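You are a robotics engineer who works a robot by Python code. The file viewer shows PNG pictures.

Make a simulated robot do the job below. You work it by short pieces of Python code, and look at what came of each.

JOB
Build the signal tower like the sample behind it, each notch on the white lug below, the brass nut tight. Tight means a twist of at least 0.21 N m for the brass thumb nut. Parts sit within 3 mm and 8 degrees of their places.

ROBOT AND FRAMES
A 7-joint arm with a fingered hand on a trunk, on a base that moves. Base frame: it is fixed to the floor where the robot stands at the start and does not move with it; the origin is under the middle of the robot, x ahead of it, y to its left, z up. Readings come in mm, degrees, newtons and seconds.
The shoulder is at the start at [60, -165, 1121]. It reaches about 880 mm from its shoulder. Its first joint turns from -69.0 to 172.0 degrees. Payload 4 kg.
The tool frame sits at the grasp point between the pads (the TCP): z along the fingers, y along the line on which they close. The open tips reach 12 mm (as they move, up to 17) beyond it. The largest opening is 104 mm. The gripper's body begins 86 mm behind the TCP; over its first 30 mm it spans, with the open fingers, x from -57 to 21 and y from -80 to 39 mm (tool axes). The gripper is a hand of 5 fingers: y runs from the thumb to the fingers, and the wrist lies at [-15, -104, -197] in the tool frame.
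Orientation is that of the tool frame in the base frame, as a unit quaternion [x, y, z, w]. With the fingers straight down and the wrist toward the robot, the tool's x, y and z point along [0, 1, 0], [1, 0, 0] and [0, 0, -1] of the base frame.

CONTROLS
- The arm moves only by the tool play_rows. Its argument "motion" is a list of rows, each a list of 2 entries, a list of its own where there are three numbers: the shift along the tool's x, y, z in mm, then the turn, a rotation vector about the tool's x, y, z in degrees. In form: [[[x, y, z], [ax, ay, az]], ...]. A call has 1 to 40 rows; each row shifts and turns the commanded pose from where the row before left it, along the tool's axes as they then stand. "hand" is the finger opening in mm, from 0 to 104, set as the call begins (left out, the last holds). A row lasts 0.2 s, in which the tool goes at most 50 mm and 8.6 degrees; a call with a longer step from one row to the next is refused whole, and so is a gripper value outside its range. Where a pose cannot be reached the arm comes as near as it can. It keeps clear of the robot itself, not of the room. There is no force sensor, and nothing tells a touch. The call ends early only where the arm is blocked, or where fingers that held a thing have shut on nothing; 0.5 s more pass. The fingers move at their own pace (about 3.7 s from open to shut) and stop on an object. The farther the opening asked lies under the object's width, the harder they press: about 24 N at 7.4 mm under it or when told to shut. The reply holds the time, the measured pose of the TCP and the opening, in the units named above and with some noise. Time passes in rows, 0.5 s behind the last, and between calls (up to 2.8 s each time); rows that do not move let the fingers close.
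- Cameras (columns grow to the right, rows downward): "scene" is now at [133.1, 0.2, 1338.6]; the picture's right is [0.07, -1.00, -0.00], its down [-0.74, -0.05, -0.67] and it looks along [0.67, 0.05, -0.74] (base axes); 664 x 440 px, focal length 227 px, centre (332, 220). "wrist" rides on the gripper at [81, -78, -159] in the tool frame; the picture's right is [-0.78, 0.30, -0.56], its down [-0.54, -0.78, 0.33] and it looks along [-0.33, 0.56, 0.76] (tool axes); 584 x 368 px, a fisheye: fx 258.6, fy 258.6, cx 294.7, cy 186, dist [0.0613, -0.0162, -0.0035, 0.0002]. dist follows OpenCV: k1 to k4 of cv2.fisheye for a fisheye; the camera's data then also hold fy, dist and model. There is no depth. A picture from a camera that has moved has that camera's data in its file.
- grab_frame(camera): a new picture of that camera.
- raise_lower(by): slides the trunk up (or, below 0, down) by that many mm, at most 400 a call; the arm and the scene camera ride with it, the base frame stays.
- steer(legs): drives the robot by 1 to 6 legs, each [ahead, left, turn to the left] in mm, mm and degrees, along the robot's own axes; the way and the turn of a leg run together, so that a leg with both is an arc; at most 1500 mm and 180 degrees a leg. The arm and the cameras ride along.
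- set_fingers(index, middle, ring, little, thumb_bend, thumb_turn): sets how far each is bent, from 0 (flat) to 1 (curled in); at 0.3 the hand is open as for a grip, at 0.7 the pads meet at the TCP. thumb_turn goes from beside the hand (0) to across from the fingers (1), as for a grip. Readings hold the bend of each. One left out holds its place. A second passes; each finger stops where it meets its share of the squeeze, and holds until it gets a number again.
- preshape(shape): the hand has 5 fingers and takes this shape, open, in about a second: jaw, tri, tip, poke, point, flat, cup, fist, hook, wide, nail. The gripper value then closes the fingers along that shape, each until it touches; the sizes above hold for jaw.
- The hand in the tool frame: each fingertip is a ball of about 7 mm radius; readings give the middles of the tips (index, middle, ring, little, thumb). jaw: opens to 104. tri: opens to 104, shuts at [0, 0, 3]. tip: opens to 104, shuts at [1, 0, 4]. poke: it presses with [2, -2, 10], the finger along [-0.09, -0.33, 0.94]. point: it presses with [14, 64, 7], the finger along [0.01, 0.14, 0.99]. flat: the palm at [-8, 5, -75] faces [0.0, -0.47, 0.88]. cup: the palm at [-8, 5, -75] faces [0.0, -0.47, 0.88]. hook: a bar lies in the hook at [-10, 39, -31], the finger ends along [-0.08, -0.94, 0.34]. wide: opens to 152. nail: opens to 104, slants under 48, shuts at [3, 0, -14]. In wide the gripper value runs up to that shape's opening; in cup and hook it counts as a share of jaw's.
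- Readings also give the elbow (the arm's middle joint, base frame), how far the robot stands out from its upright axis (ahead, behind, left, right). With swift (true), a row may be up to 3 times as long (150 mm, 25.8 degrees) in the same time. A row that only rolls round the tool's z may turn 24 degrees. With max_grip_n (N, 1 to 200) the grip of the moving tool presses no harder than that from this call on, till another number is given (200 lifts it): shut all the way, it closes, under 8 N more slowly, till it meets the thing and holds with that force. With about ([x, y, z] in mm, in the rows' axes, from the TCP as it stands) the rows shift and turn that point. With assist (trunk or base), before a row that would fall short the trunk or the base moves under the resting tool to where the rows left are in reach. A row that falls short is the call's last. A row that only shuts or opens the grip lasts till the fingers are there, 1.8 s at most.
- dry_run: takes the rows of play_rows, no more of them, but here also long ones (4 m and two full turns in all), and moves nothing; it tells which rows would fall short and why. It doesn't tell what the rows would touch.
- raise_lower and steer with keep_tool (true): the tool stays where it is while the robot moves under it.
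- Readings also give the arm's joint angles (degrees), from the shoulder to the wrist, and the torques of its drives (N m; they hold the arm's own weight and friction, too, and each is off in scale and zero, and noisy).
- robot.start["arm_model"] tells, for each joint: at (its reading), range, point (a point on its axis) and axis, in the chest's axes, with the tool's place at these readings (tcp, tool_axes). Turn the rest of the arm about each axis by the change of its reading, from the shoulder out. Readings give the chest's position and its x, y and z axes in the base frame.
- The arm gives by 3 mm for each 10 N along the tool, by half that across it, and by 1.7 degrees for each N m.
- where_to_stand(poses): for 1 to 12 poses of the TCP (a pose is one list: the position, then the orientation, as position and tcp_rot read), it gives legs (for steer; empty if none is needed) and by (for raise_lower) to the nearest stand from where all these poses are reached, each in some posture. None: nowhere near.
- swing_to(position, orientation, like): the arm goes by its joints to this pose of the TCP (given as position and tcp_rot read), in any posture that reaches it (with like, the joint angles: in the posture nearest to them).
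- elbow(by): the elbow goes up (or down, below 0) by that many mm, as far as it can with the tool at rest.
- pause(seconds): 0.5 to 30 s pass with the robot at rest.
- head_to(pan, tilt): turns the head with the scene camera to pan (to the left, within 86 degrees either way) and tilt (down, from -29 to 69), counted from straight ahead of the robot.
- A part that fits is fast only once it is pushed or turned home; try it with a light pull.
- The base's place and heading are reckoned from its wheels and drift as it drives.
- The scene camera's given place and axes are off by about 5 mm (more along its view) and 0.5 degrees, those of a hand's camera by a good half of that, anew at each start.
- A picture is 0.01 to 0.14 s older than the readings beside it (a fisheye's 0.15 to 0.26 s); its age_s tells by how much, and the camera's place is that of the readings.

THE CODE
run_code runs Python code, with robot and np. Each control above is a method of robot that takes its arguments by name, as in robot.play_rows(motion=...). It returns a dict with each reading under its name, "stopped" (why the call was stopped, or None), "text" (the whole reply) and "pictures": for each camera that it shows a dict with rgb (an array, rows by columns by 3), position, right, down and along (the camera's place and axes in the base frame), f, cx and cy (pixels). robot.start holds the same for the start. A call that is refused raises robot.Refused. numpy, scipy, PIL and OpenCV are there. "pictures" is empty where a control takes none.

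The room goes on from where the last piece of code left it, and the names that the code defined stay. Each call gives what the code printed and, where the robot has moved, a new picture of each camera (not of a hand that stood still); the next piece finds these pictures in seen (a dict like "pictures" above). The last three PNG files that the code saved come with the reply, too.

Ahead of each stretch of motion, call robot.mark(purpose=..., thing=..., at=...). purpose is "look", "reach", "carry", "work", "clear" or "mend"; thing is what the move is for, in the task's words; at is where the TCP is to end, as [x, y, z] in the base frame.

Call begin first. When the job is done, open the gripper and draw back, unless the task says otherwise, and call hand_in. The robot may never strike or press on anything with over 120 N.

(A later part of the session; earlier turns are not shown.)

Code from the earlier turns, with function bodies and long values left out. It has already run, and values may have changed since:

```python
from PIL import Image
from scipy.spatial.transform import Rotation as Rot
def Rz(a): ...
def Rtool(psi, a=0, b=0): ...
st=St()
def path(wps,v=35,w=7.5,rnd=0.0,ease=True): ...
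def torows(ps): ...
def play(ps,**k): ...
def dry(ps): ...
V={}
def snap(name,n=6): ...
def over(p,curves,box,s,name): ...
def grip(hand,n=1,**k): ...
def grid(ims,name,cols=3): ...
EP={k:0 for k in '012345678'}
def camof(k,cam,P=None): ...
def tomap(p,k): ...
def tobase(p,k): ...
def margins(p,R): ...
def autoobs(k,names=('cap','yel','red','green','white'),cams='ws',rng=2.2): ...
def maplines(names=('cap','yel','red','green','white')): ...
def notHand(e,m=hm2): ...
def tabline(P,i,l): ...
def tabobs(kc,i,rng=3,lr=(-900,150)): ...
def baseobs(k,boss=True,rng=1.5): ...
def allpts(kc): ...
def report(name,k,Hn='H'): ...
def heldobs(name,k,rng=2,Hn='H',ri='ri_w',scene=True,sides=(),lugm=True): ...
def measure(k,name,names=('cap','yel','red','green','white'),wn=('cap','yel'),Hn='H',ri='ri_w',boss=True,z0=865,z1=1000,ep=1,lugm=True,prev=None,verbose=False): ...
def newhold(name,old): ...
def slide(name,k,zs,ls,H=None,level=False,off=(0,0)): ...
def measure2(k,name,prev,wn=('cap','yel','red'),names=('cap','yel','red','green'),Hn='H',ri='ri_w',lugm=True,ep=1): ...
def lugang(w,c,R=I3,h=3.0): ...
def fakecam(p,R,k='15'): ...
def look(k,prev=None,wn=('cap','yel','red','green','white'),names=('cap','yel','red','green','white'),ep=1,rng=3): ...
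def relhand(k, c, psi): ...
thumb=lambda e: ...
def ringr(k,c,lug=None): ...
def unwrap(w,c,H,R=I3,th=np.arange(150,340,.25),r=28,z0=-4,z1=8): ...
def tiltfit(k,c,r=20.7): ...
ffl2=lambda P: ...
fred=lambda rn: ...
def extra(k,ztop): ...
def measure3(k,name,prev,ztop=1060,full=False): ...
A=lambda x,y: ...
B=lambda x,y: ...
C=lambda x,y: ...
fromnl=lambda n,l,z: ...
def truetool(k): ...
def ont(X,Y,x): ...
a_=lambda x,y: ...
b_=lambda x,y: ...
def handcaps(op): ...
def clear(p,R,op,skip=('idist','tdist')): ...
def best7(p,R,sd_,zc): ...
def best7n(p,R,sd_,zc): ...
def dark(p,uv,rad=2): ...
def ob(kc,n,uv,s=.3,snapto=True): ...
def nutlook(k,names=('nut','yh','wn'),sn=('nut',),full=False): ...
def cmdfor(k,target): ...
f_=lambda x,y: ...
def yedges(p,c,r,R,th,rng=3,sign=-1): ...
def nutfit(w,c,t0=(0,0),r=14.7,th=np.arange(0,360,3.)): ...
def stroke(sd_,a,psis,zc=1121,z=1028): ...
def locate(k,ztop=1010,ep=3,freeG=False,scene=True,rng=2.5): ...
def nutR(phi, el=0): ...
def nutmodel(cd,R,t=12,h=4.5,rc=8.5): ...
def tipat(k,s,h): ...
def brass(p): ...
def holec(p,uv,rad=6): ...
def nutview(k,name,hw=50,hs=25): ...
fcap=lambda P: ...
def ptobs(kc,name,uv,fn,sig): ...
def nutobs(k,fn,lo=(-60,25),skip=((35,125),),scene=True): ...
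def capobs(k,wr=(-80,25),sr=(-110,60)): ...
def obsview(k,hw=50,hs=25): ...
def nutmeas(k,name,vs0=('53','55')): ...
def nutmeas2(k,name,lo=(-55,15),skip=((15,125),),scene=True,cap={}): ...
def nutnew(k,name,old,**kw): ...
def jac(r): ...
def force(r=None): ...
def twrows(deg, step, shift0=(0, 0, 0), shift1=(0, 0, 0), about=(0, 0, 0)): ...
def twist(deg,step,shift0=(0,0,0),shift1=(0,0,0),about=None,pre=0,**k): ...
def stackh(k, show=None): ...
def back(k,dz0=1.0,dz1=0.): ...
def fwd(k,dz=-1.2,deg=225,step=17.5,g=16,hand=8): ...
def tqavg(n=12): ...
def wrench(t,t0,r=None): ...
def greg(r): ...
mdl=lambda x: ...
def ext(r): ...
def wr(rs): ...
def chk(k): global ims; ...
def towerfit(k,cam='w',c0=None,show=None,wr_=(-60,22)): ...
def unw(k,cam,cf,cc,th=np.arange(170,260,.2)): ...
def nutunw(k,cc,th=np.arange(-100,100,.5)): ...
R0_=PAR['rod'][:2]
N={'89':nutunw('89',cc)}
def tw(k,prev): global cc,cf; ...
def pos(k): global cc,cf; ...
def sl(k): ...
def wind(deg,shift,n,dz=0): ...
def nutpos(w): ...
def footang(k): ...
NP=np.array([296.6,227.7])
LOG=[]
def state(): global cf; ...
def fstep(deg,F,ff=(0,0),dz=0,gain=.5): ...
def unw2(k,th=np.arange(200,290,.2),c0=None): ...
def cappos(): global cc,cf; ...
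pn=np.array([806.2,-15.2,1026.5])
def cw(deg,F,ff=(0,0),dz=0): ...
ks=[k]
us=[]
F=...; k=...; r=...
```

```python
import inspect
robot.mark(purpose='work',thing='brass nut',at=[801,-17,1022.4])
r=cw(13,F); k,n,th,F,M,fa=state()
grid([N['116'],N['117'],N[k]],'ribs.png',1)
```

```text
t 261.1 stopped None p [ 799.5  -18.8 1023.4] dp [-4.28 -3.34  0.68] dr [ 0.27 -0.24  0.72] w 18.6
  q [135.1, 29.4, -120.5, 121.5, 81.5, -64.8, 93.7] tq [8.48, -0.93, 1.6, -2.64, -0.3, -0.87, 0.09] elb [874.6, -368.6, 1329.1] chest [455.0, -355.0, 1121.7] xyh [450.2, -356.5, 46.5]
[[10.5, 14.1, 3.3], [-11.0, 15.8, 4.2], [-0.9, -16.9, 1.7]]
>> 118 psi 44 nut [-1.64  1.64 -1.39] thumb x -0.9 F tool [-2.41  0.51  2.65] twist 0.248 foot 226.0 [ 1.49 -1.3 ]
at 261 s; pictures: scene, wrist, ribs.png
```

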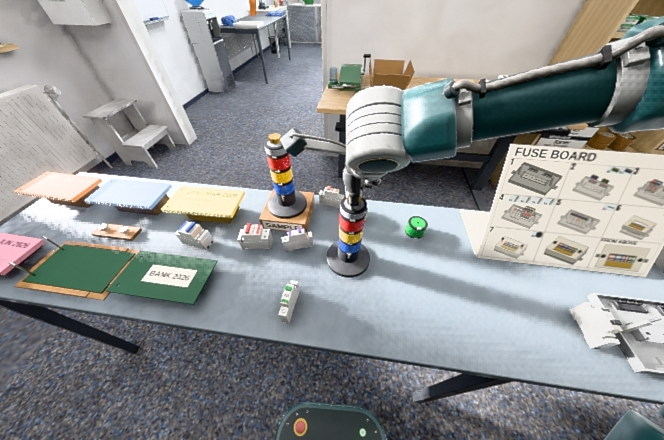

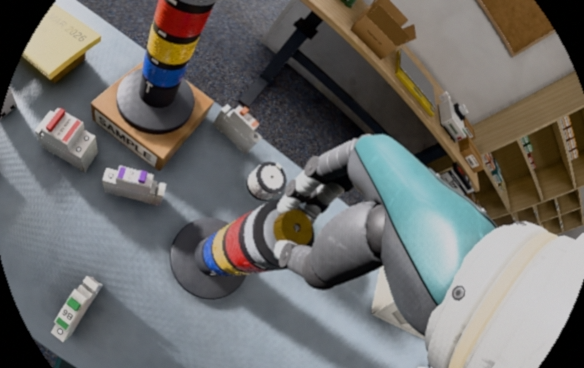

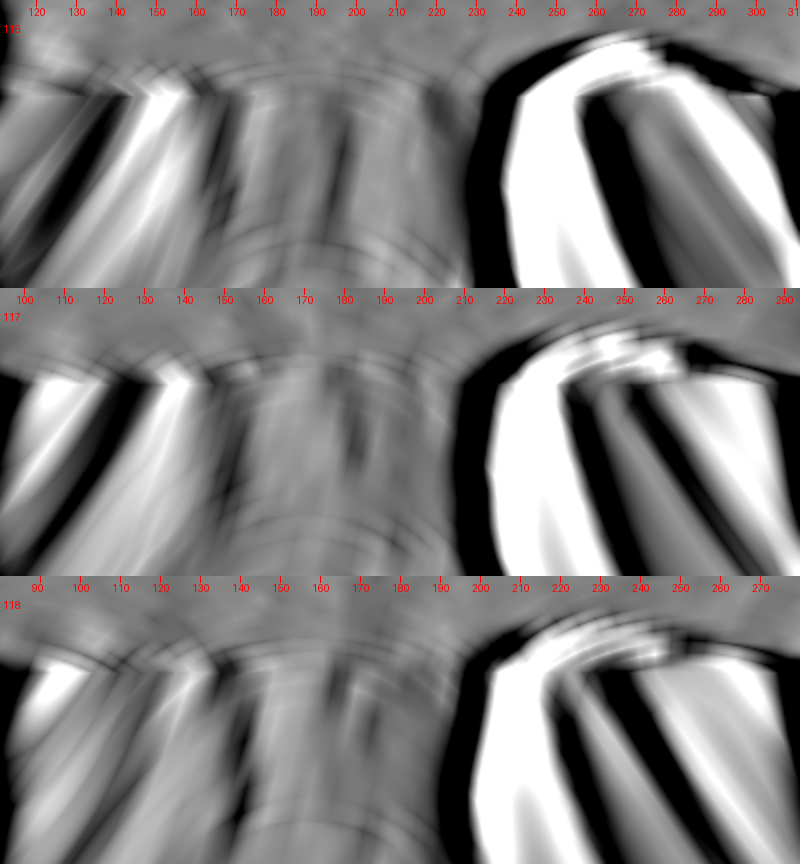

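```python
r=cw(12,F); k,n,th,F,M,fa=state()
grid([N['117'],N['118'],N[k]],'ribs.png',1)
print(LOG)
```

```text
t 262.0 stopped None p [ 799.5  -15.8 1023.5] dp [-3.26 -1.03  0.78] dr [ 0.19 -0.37  0.77] w 18.6
  q [136.2, 24.4, -121.2, 119.7, 84.4, -70.4, 105.0] tq [8.92, -1.13, 1.67, -1.84, 0.31, -0.66, 0.31] elb [858.9, -344.4, 1342.7] chest [453.7, -354.0, 1122.6] xyh [450.1, -356.5, 46.5]
[[10.5, 14.1, 3.3], [-9.3, 16.6, 4.4], [-2.7, -16.1, 1.8]]
>> 119 psi 32 nut [-0.91  1.26 -2.15] thumb x -2.7 F tool [-1.34 -1.88  2.69] twist 0.504 foot 226.5 [ 1.54 -0.9 ]
[('99', np.float64(-0.161), 245.7), ('100', np.float64(-0.143), 247.0), ('101', np.float64(-0.244), 248.7), ('102', np.float64(-0.314), 248.9), ('103', np.float64(-0.199), 248.7), ('104', np.float64(-0.146), 248.8), ('105', np.float64(-0.143), 249.5), ('112', np.float64(0.084), 225.9), ('113', np.float64(0.131), 227.9), ('114', np.float64(0.071), 226.2), ('115', np.float64(-0.048), 226.8), ('116', np.float64(0.139), 226.2), ('117', np.float64(0.286), 226.2), ('118', np.float64(0.248), 226.0), ('119', np.float64(0.504), 226.5)]
at 262 s; pictures: scene, wrist, ribs.png
```

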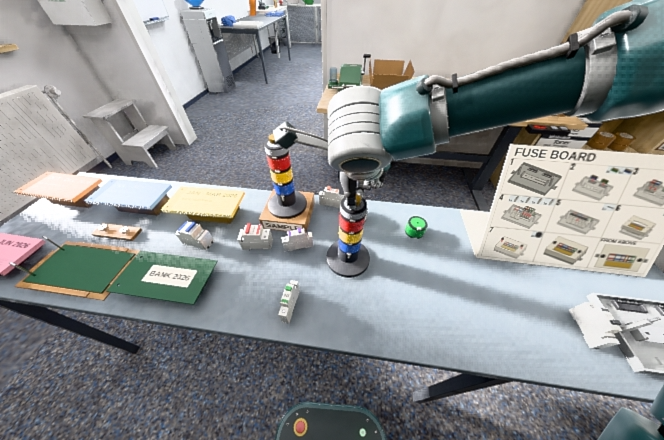

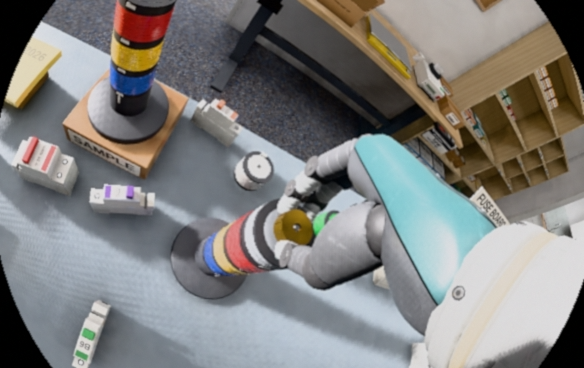

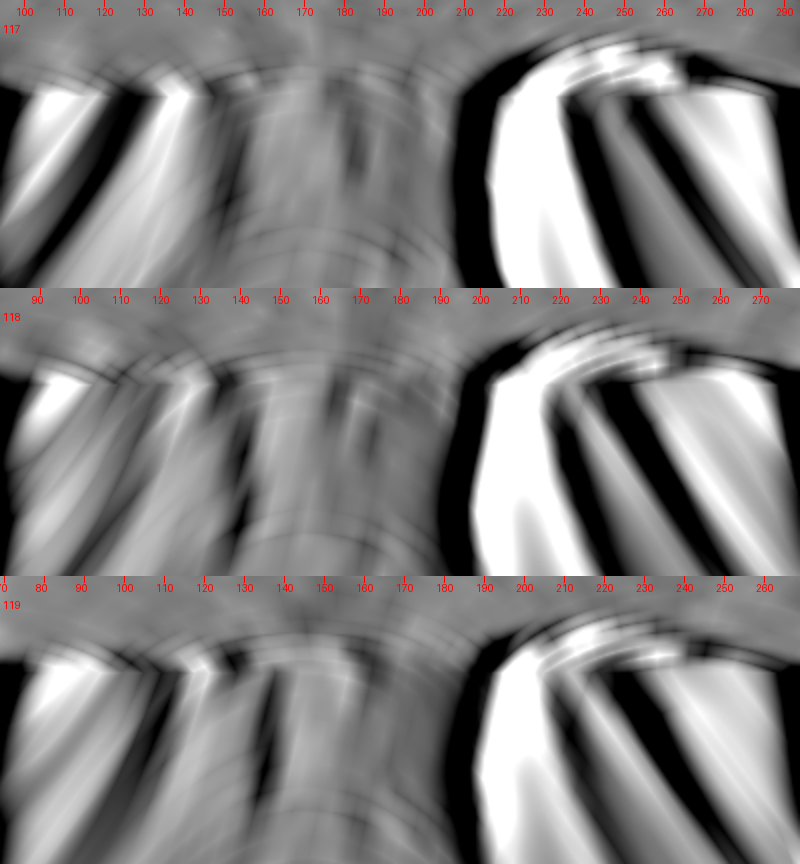

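```python
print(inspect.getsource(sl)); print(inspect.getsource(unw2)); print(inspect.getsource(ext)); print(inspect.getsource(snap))
rs=[robot.grab_frame(camera='scene') for i in range(8)]
print([list(x.keys()) for x in rs[:1]])
try:
    print([wr(x)[1] for x in rs], wr(rs))
except Exception as e: print(e)
a=sl(k); b=unw2(k,np.arange(180,270,.2))
print(type(a),type(b))
grid([a,b],'lugs.png',2)
```

```text
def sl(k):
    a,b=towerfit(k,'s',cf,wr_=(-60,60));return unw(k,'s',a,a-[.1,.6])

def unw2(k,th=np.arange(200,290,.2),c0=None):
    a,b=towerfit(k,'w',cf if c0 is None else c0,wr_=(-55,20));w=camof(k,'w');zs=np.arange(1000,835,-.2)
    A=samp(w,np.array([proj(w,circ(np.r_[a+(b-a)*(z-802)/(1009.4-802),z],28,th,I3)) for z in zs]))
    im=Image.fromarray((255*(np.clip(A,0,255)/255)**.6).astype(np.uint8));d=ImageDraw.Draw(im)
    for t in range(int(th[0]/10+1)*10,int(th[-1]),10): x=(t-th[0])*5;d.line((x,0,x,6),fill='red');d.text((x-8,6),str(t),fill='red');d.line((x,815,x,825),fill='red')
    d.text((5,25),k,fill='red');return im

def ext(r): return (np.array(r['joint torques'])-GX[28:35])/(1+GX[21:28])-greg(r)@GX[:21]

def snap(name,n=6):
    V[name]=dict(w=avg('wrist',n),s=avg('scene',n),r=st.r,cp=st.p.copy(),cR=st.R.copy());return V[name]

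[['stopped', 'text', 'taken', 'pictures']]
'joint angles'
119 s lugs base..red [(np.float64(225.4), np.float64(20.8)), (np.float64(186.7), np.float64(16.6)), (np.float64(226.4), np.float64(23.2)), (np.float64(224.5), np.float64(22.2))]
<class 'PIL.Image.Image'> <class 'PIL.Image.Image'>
at 262 s; pictures: lugs.png
```

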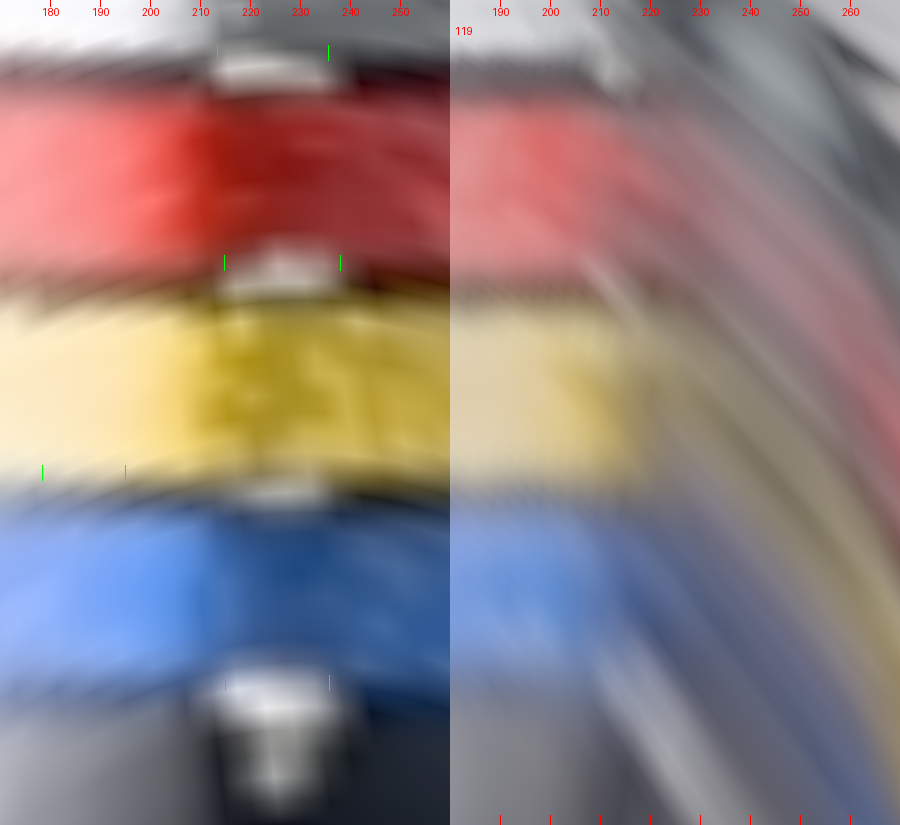

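```python
r=cw(9,F); k,n,th,F,M,fa=state()
grid([N['118'],N['119'],N[k]],'ribs.png',1)
a=sl(k); a.save('lugs.png')
```

```text
t 263.6 stopped None p [ 799.7  -16.1 1022.4] dp [-3.5  -2.39 -0.32] dr [ 0.1  -0.06  0.67] w 19.2
  q [135.9, 21.0, -121.0, 117.2, 87.9, -74.9, 112.3] tq [8.9, -0.68, 1.93, -2.22, -0.24, -0.4, 0.31] elb [850.3, -329.5, 1347.6] chest [453.9, -354.5, 1122.6] xyh [450.1, -356.6, 46.5]
[[10.5, 14.1, 3.3], [-11.0, 16.0, 3.7], [0.3, -16.2, 2.2]]
>> 120 psi 23 nut [-3.12  2.2  -0.77] thumb x 0.3 F tool [0.44 0.27 3.1 ] twist 0.37 foot 226.5 [ 1.53 -1.24]
120 s lugs base..red [(np.float64(223.3), np.float64(25.8)), (np.float64(225.4), np.float64(19.6)), (np.float64(224.5), np.float64(18.6)), (np.float64(225.1), np.float64(21.4))]
at 264 s; pictures: scene, wrist, ribs.png, lugs.png
```

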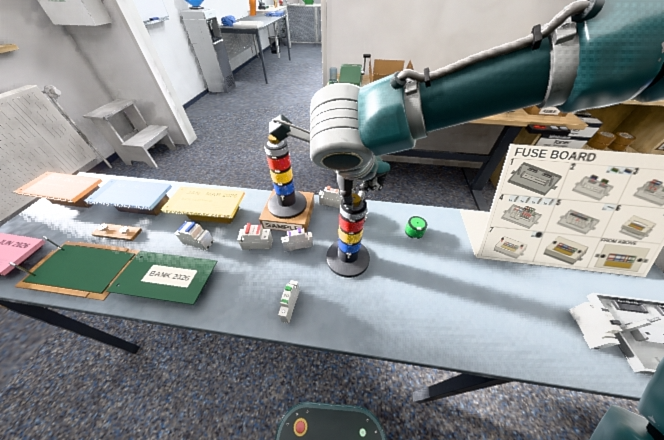

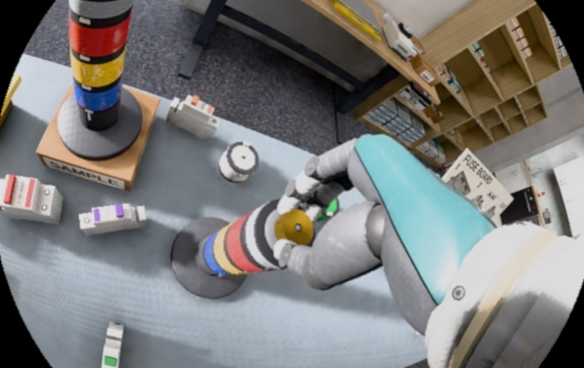

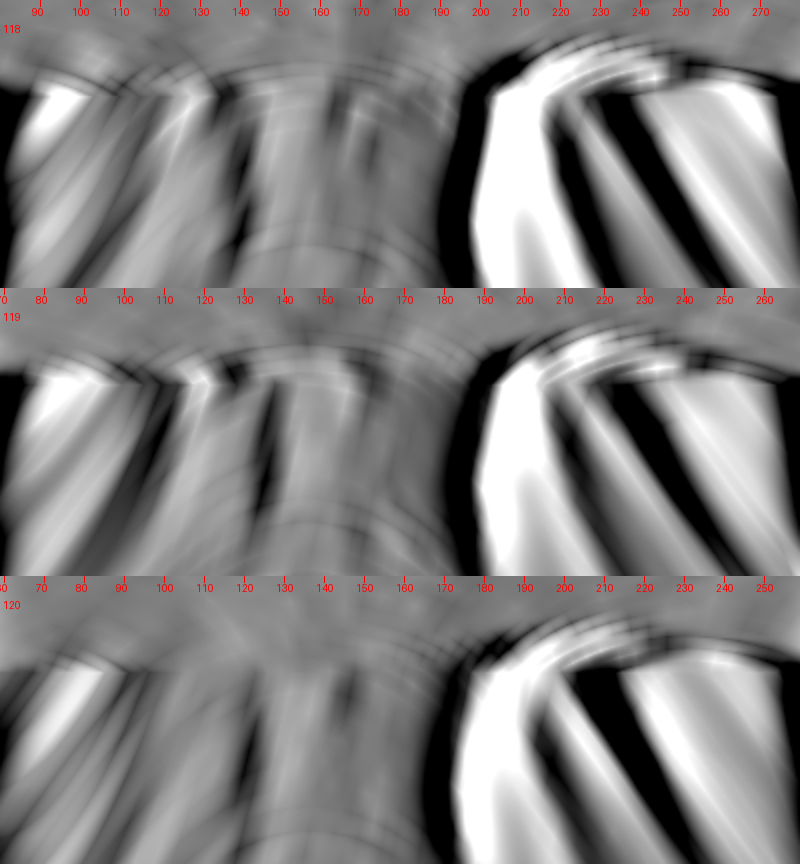

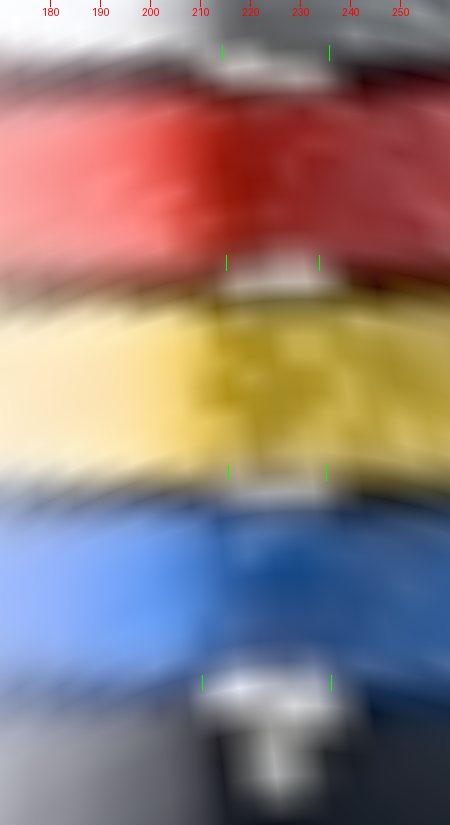

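```python
for kk in [str(i) for i in range(60,121)]:
    if kk in V:
        r_=V[kk]['r'];Rm=Rot.from_quat(r_['tcp_rot']).as_matrix();d=np.degrees(Rot.from_matrix(Rm@V[kk]['cR'].T).as_rotvec())
        Ff,Mm,ss=wr(r_)
        print(kk,'t',r_['time'],'psi %.0f'%np.degrees(np.arctan2(V[kk]['cR'][1,1],V[kk]['cR'][0,1])),'w',r_['width'],'drz %.2f'%d[2],'M',Mm,ss,'F',np.round(Ff,1))
```

```text
60 t 126.9 psi 150 w 17.1 drz 0.00 M 0.005 0.062 F [-0.3  0.4 -1.7]
61 t 127.5 psi 150 w 16.5 drz 0.00 M 0.059 0.062 F [-0.8  0.6  0.8]
62 t 128.5 psi 150 w 16.3 drz 0.00 M 0.001 0.062 F [-2.3  2.  -0.4]
63 t 129.6 psi 150 w 16.3 drz -0.10 M -0.011 0.063 F [ 1.  -2.4 -1.1]
64 t 130.5 psi 150 w 16.3 drz -0.16 M -0.055 0.063 F [-0.6 -2.5 -6.1]
65 t 132.6 psi 60 w 16.3 drz -0.13 M 0.029 0.062 F [-1.1 -2.1 -3.1]
66 t 134.5 psi -45 w 16.9 drz 0.39 M 0.083 0.063 F [ 1.4  1.8 -3. ]
67 t 138.4 psi 175 w 34.4 drz 0.06 M 0.016 0.06 F [ 0.1  0.1 -0.2]
68 t 142.2 psi -50 w 21.5 drz -0.38 M 0.016 0.062 F [-1.9 -2.8  1.3]
69 t 146.2 psi 175 w 35.9 drz 0.22 M -0.067 0.06 F [-0.1 -0.3  0.1]
70 t 150.5 psi -50 w 20.6 drz -0.38 M -0.041 0.063 F [-1.1 -3.2  0.9]
71 t 154.5 psi 175 w 32.9 drz -0.11 M 0.101 0.061 F [0.3 0.1 0.4]
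72 t 158.6 psi -50 w 18.5 drz -0.01 M 0.107 0.062 F [-0.1 -0.7 -0.5]
73 t 162.5 psi 175 w 34.0 drz 0.22 M -0.023 0.06 F [ 0.6 -0.1  0.1]
74 t 166.6 psi -50 w 22.4 drz -0.48 M 0.066 0.062 F [-0.1 -3.6  2.2]
75 t 170.6 psi 175 w 34.9 drz 0.06 M 0.063 0.06 F [-0.2 -0.4 -0.6]
76 t 173.6 psi 105 w 20.1 drz -0.30 M -0.085 0.066 F [ 1.6  0.4 -1. ]
77 t 175.2 psi 30 w 18.6 drz -0.00 M 0.035 0.062 F [ 2.5 -0.5  0.6]
78 t 176.8 psi -50 w 18.8 drz -0.12 M 0.049 0.063 F [ 0.8  0.1 -0.1]
79 t 180.9 psi 175 w 35.7 drz 0.22 M 0.015 0.06 F [ 0.6 -0.1  0.6]
80 t 184.3 psi 65 w 18.4 drz -0.29 M 0.09 0.062 F [-2.4 -2.4 -0.3]
81 t 185.7 psi 10 w 17.7 drz 0.07 M 0.119 0.062 F [-1.4 -0.9 -0.5]
82 t 187.3 psi -50 w 16.8 drz -0.12 M 0.29 0.062 F [ 1.5  2.1 -0. ]
83 t 189.6 psi -70 w 17.0 drz -0.19 M 0.213 0.061 F [3.9 0.3 1.7]
84 t 192.9 psi 90 w 35.0 drz 0.11 M -0.027 0.065 F [-0.6  0.3 -0.1]
85 t 196.3 psi 50 w 16.9 drz 0.01 M 0.228 0.061 F [-2.7  3.3 -0.2]
86 t 197.1 psi 50 w 17.0 drz 0.38 M 0.315 0.061 F [-0.2  1.  -7.1]
87 t 199.1 psi 40 w 1.3 drz -0.41 M 0.072 0.061 F [-5.2 -3.  -2.6]
88 t 201.6 psi 40 w 0.1 drz 0.26 M -0.024 0.061 F [-0.6 -0.7  1.1]
89 t 205.4 psi 60 w 70.1 drz 0.09 M 0.006 0.06 F [-0.2  0.4 -0.3]
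90 t 208.4 psi 74 w 45.3 drz -0.55 M -0.464 0.062 F [-1.2 -2.3 -0.3]
91 t 210.4 psi 91 w 43.7 drz -0.89 M -0.398 0.065 F [-2.3  0.7  4. ]
92 t 215.5 psi 10 w 35.1 drz 0.14 M -0.07 0.061 F [-0.2 -0.5 -0.9]
93 t 218.5 psi 38 w 17.6 drz -0.46 M -0.224 0.06 F [-4.3  0.7 -1.2]
94 t 220.6 psi 38 w 32.3 drz 0.15 M -0.048 0.06 F [ 0.6  0.8 -1.7]
95 t 223.3 psi 60 w 19.4 drz -0.27 M -0.187 0.061 F [ 3.5 -0.3 -0.4]
96 t 224.4 psi 72 w 19.8 drz -0.19 M -0.261 0.062 F [ 4.2  3.4 -2. ]
97 t 226.2 psi 100 w 18.7 drz -0.48 M -0.297 0.066 F [-1.   4.4 -3.1]
98 t 228.6 psi 55 w 36.3 drz 0.09 M -0.057 0.061 F [ 0.1  0.  -1.5]
99 t 230.8 psi 63 w 18.8 drz -0.29 M -0.161 0.061 F [-0.1  1.9 -4.3]
100 t 231.5 psi 71 w 18.2 drz -0.45 M -0.143 0.062 F [-0.4  0.5 -5.3]
101 t 232.4 psi 79 w 16.3 drz -0.14 M -0.244 0.064 F [-0.4 -1.7 -3.2]
102 t 233.3 psi 87 w 16.3 drz -0.44 M -0.314 0.065 F [ 0.6  0.6 -4.4]
103 t 234.6 psi 115 w 16.2 drz -0.04 M -0.199 0.067 F [ 1.1 -0.9 -2.6]
104 t 236.0 psi 145 w 16.1 drz 0.18 M -0.146 0.063 F [-3.1 -1.8 -2.3]
105 t 237.4 psi 180 w 15.3 drz 0.00 M -0.143 0.06 F [-0.1 -4.2 -1.6]
106 t 238.5 psi 180 w 57.6 drz 0.16 M 0.011 0.06 F [ 0.3  0.2 -0.4]
107 t 240.5 psi 135 w 70.1 drz 0.03 M -0.094 0.064 F [-0.5  0.  -0.4]
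108 t 244.3 psi 102 w 42.5 drz 0.40 M 0.173 0.067 F [2.  2.  5.2]
109 t 244.3 psi 102 w 42.5 drz 0.40 M 0.173 0.067 F [2.  2.  5.2]
110 t 246.2 psi 120 w 43.2 drz 0.13 M -0.127 0.067 F [ 0.5 -2.5 -3.3]
111 t 247.4 psi 111 w 43.2 drz 0.20 M 0.066 0.067 F [ 1.3 -0.  -2.5]
112 t 251.8 psi 168 w 36.0 drz 0.23 M 0.084 0.061 F [ 0.6 -0.2  0.4]
113 t 254.6 psi 143 w 18.8 drz -0.02 M 0.131 0.063 F [-1.7  2.8  1.1]
114 t 256.0 psi 118 w 18.7 drz 0.24 M 0.071 0.066 F [1.5 1.6 1.4]
115 t 257.7 psi 93 w 18.7 drz 0.44 M -0.048 0.066 F [-0.7  0.3  2.6]
116 t 259.0 psi 75 w 18.5 drz 0.41 M 0.139 0.063 F [ 2.2 -2.   0.6]
117 t 260.2 psi 57 w 17.6 drz 0.73 M 0.286 0.061 F [ 2.9  1.6 -2.6]
118 t 261.1 psi 44 w 18.6 drz 0.72 M 0.248 0.06 F [ 2.  -1.4 -2.6]
119 t 262.0 psi 32 w 18.6 drz 0.77 M 0.504 0.06 F [-0.9 -2.1 -2.7]
120 t 263.6 psi 23 w 19.2 drz 0.67 M 0.37 0.06 F [ 0.1  0.5 -3.1]
at 264 s; pictures: none, as the robot has not moved
```

```python
p0=st.p.copy();Rr=st.R.copy()
wps=[(p0+[0,0,60],Rr),(p0+[-50,-100,95],Rr)]
ps=path(wps,25,6,20)
print(len(ps)); print(dry(ps))
```

```text
9
every row is in reach
fingertips at the last pose, as now bent (base frame): [[781.0, -57.0, 1062.0], [791.0, -75.0, 1062.0], [777.0, -97.0, 1130.0], [780.0, -108.0, 1135.0], [757.0, -78.0, 1063.0]]
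None
at 264 s; pictures: scene, wrist
```

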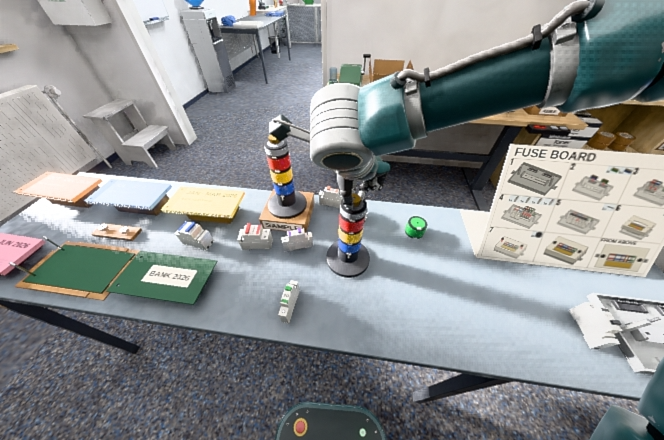

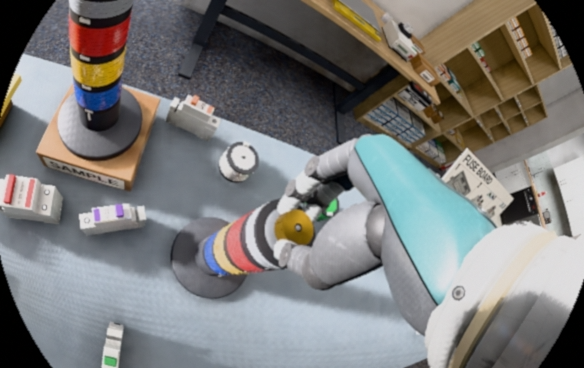

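```python
end=p0+[-60,-110,95]
wps=[(p0+[0,0,65],Rr),(end,Rr)]
ps=path(wps,25,6,0.6)
print(np.round([p for p,_ in ps],1))
t=robot.dry_run(motion=torows(ps))['text'];print(t)
if t.startswith('every row is in reach') and np.linalg.norm(ps[-1][0]-end)<1 and np.linalg.norm(ps[1][0][:2]-p0[:2])<1.5:
    robot.mark(purpose='clear',thing='brass nut',at=[float(x) for x in end])
    r=grip(55,1)
    if r['width']>40 and not r['stopped']:
        r=play(ps,hand=70)
```

```text
[[ 803.2  -13.7 1034.8]
 [ 803.1  -13.8 1058.9]
 [ 801.3  -17.2 1080.2]
 [ 793.7  -31.2 1091.8]
 [ 782.7  -51.3 1098. ]
 [ 771.4  -72.  1103.6]
 [ 760.1  -92.7 1109.3]
 [ 748.8 -113.4 1114.9]
 [ 743.2 -123.7 1117.7]]
every row is in reach
fingertips at the last pose, as now bent (base frame): [[750.0, -110.0, 1114.0], [760.0, -129.0, 1114.0], [745.0, -150.0, 1182.0], [749.0, -161.0, 1187.0], [725.0, -132.0, 1115.0]]
t 265.3 stopped None p [ 799.6  -15.7 1021.7] dp [-3.6  -1.99 -1.02] dr [-0.06 -0.1   0.  ] w 56.1
  q [135.8, 20.7, -121.1, 117.0, 88.1, -75.2, 112.8] tq [10.4, -0.43, 2.89, -3.05, -0.59, -0.34, -0.04] elb [848.2, -329.6, 1346.9] chest [454.1, -354.3, 1122.6] xyh [450.1, -356.5, 46.5]
[[8.4, 35.0, 3.7], [-8.7, 34.8, 3.2], [-25.1, -7.4, -56.6], [-36.9, -7.5, -62.4], [0.1, -36.1, 2.7]]
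t 268.1 stopped None p [ 738.7 -125.9 1117.6] dp [-4.5  -2.19 -0.12] dr [-0.06 -0.1   0.  ] w 67.8
  q [152.7, 31.8, -108.7, 130.4, 107.0, -86.8, 111.1] tq [6.79, -3.03, 1.94, -3.96, -0.54, -0.44, 0.04] elb [828.0, -432.1, 1383.5] chest [453.8, -356.2, 1121.9] xyh [450.1, -356.5, 46.5]
at 268 s; pictures: scene, wrist
```

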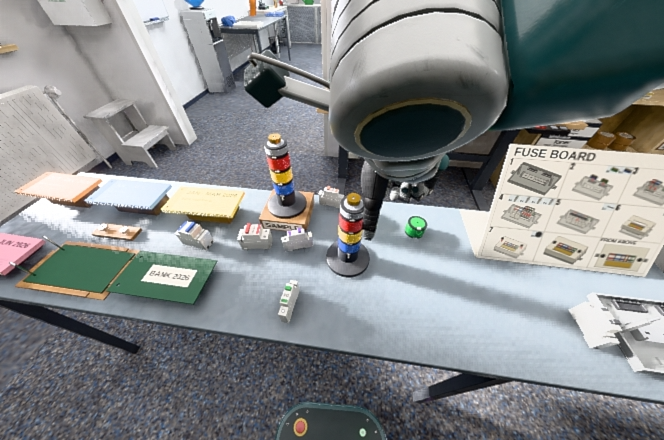

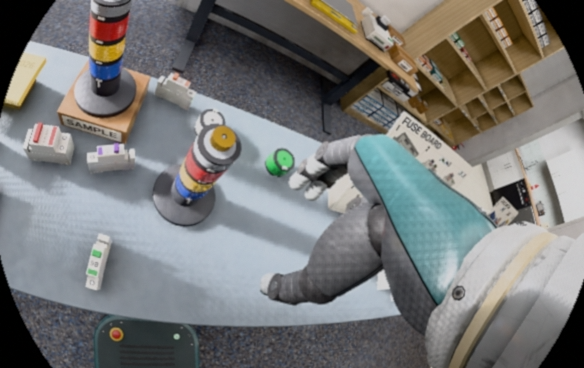

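```python
k='fin';snap(k,8);EP[k]=3
w=camof(k,'w');s_=camof(k,'s')
def crop(c,box,z):
    a=np.clip(np.array(c['rgb']),0,255).astype(np.uint8);im=Image.fromarray(a).crop(box);return im.resize((im.width*z,im.height*z),Image.BICUBIC)
grid([crop(w,(140,110,260,235),6),crop(s_,(250,125,385,285),5)],'final.png',2)
try:
    fa,cf=footang(k);print('foot',fa,cf-R0_)
    a=sl(k);b=unw2(k,np.arange(180,270,.2));grid([a,b],'lugs.png',2)
except Exception as e: print('err',e)
```

```text
foot 226.2 [ 1.53 -1.13]
fin s lugs base..red [(np.float64(224.6), np.float64(14.8)), (np.float64(184.5), np.float64(24.6)), (np.float64(225.6), np.float64(18.4)), (np.float64(225.6), np.float64(22.0))]
at 268 s; pictures: final.png, lugs.png
```

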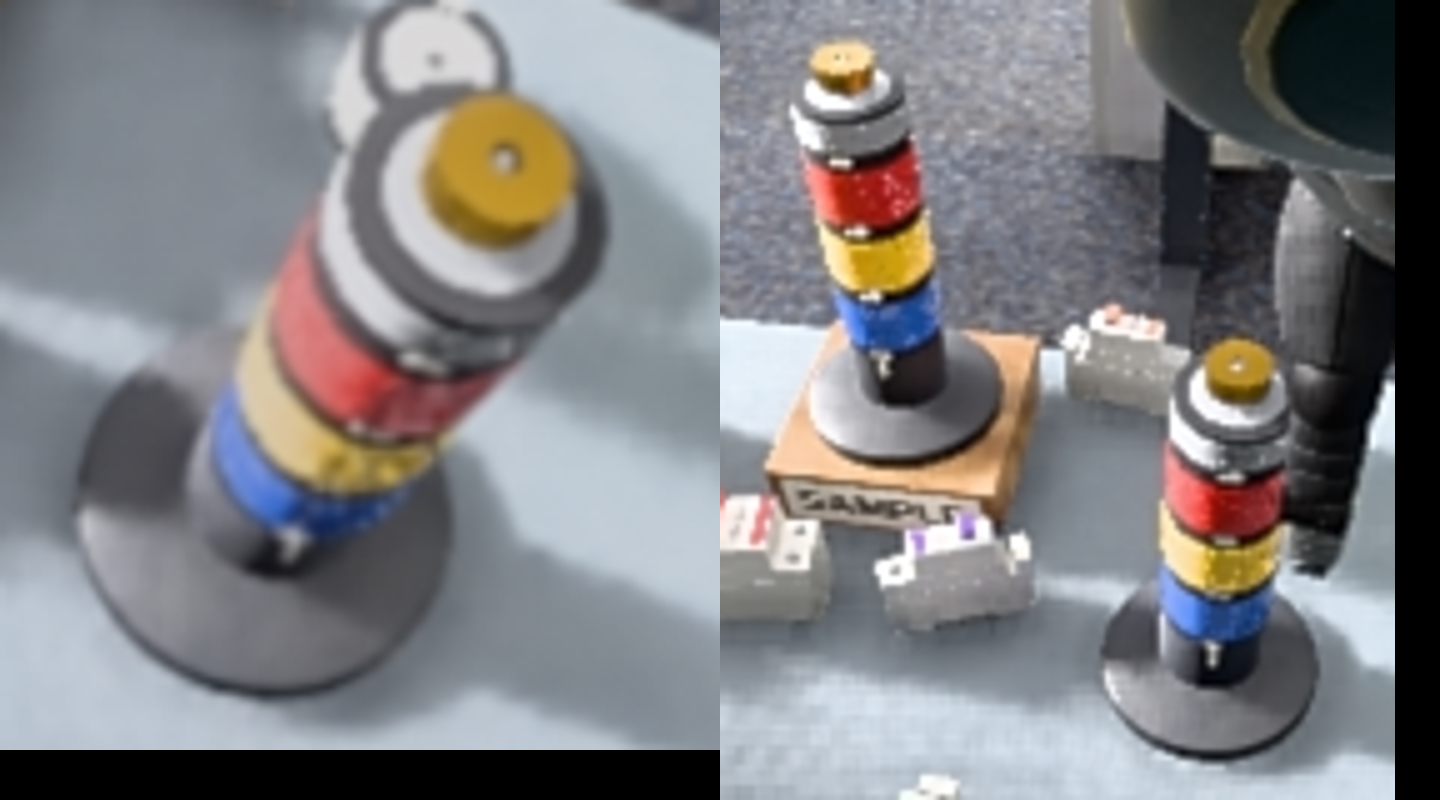

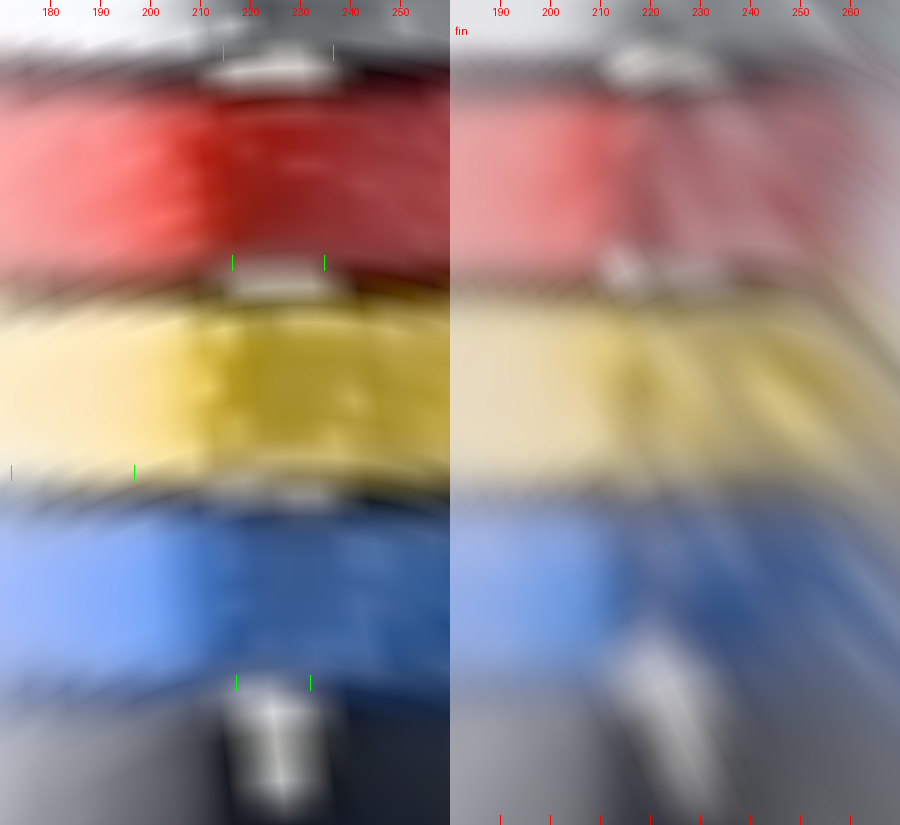

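Request:
hand_in()

```text
Handed in.
```

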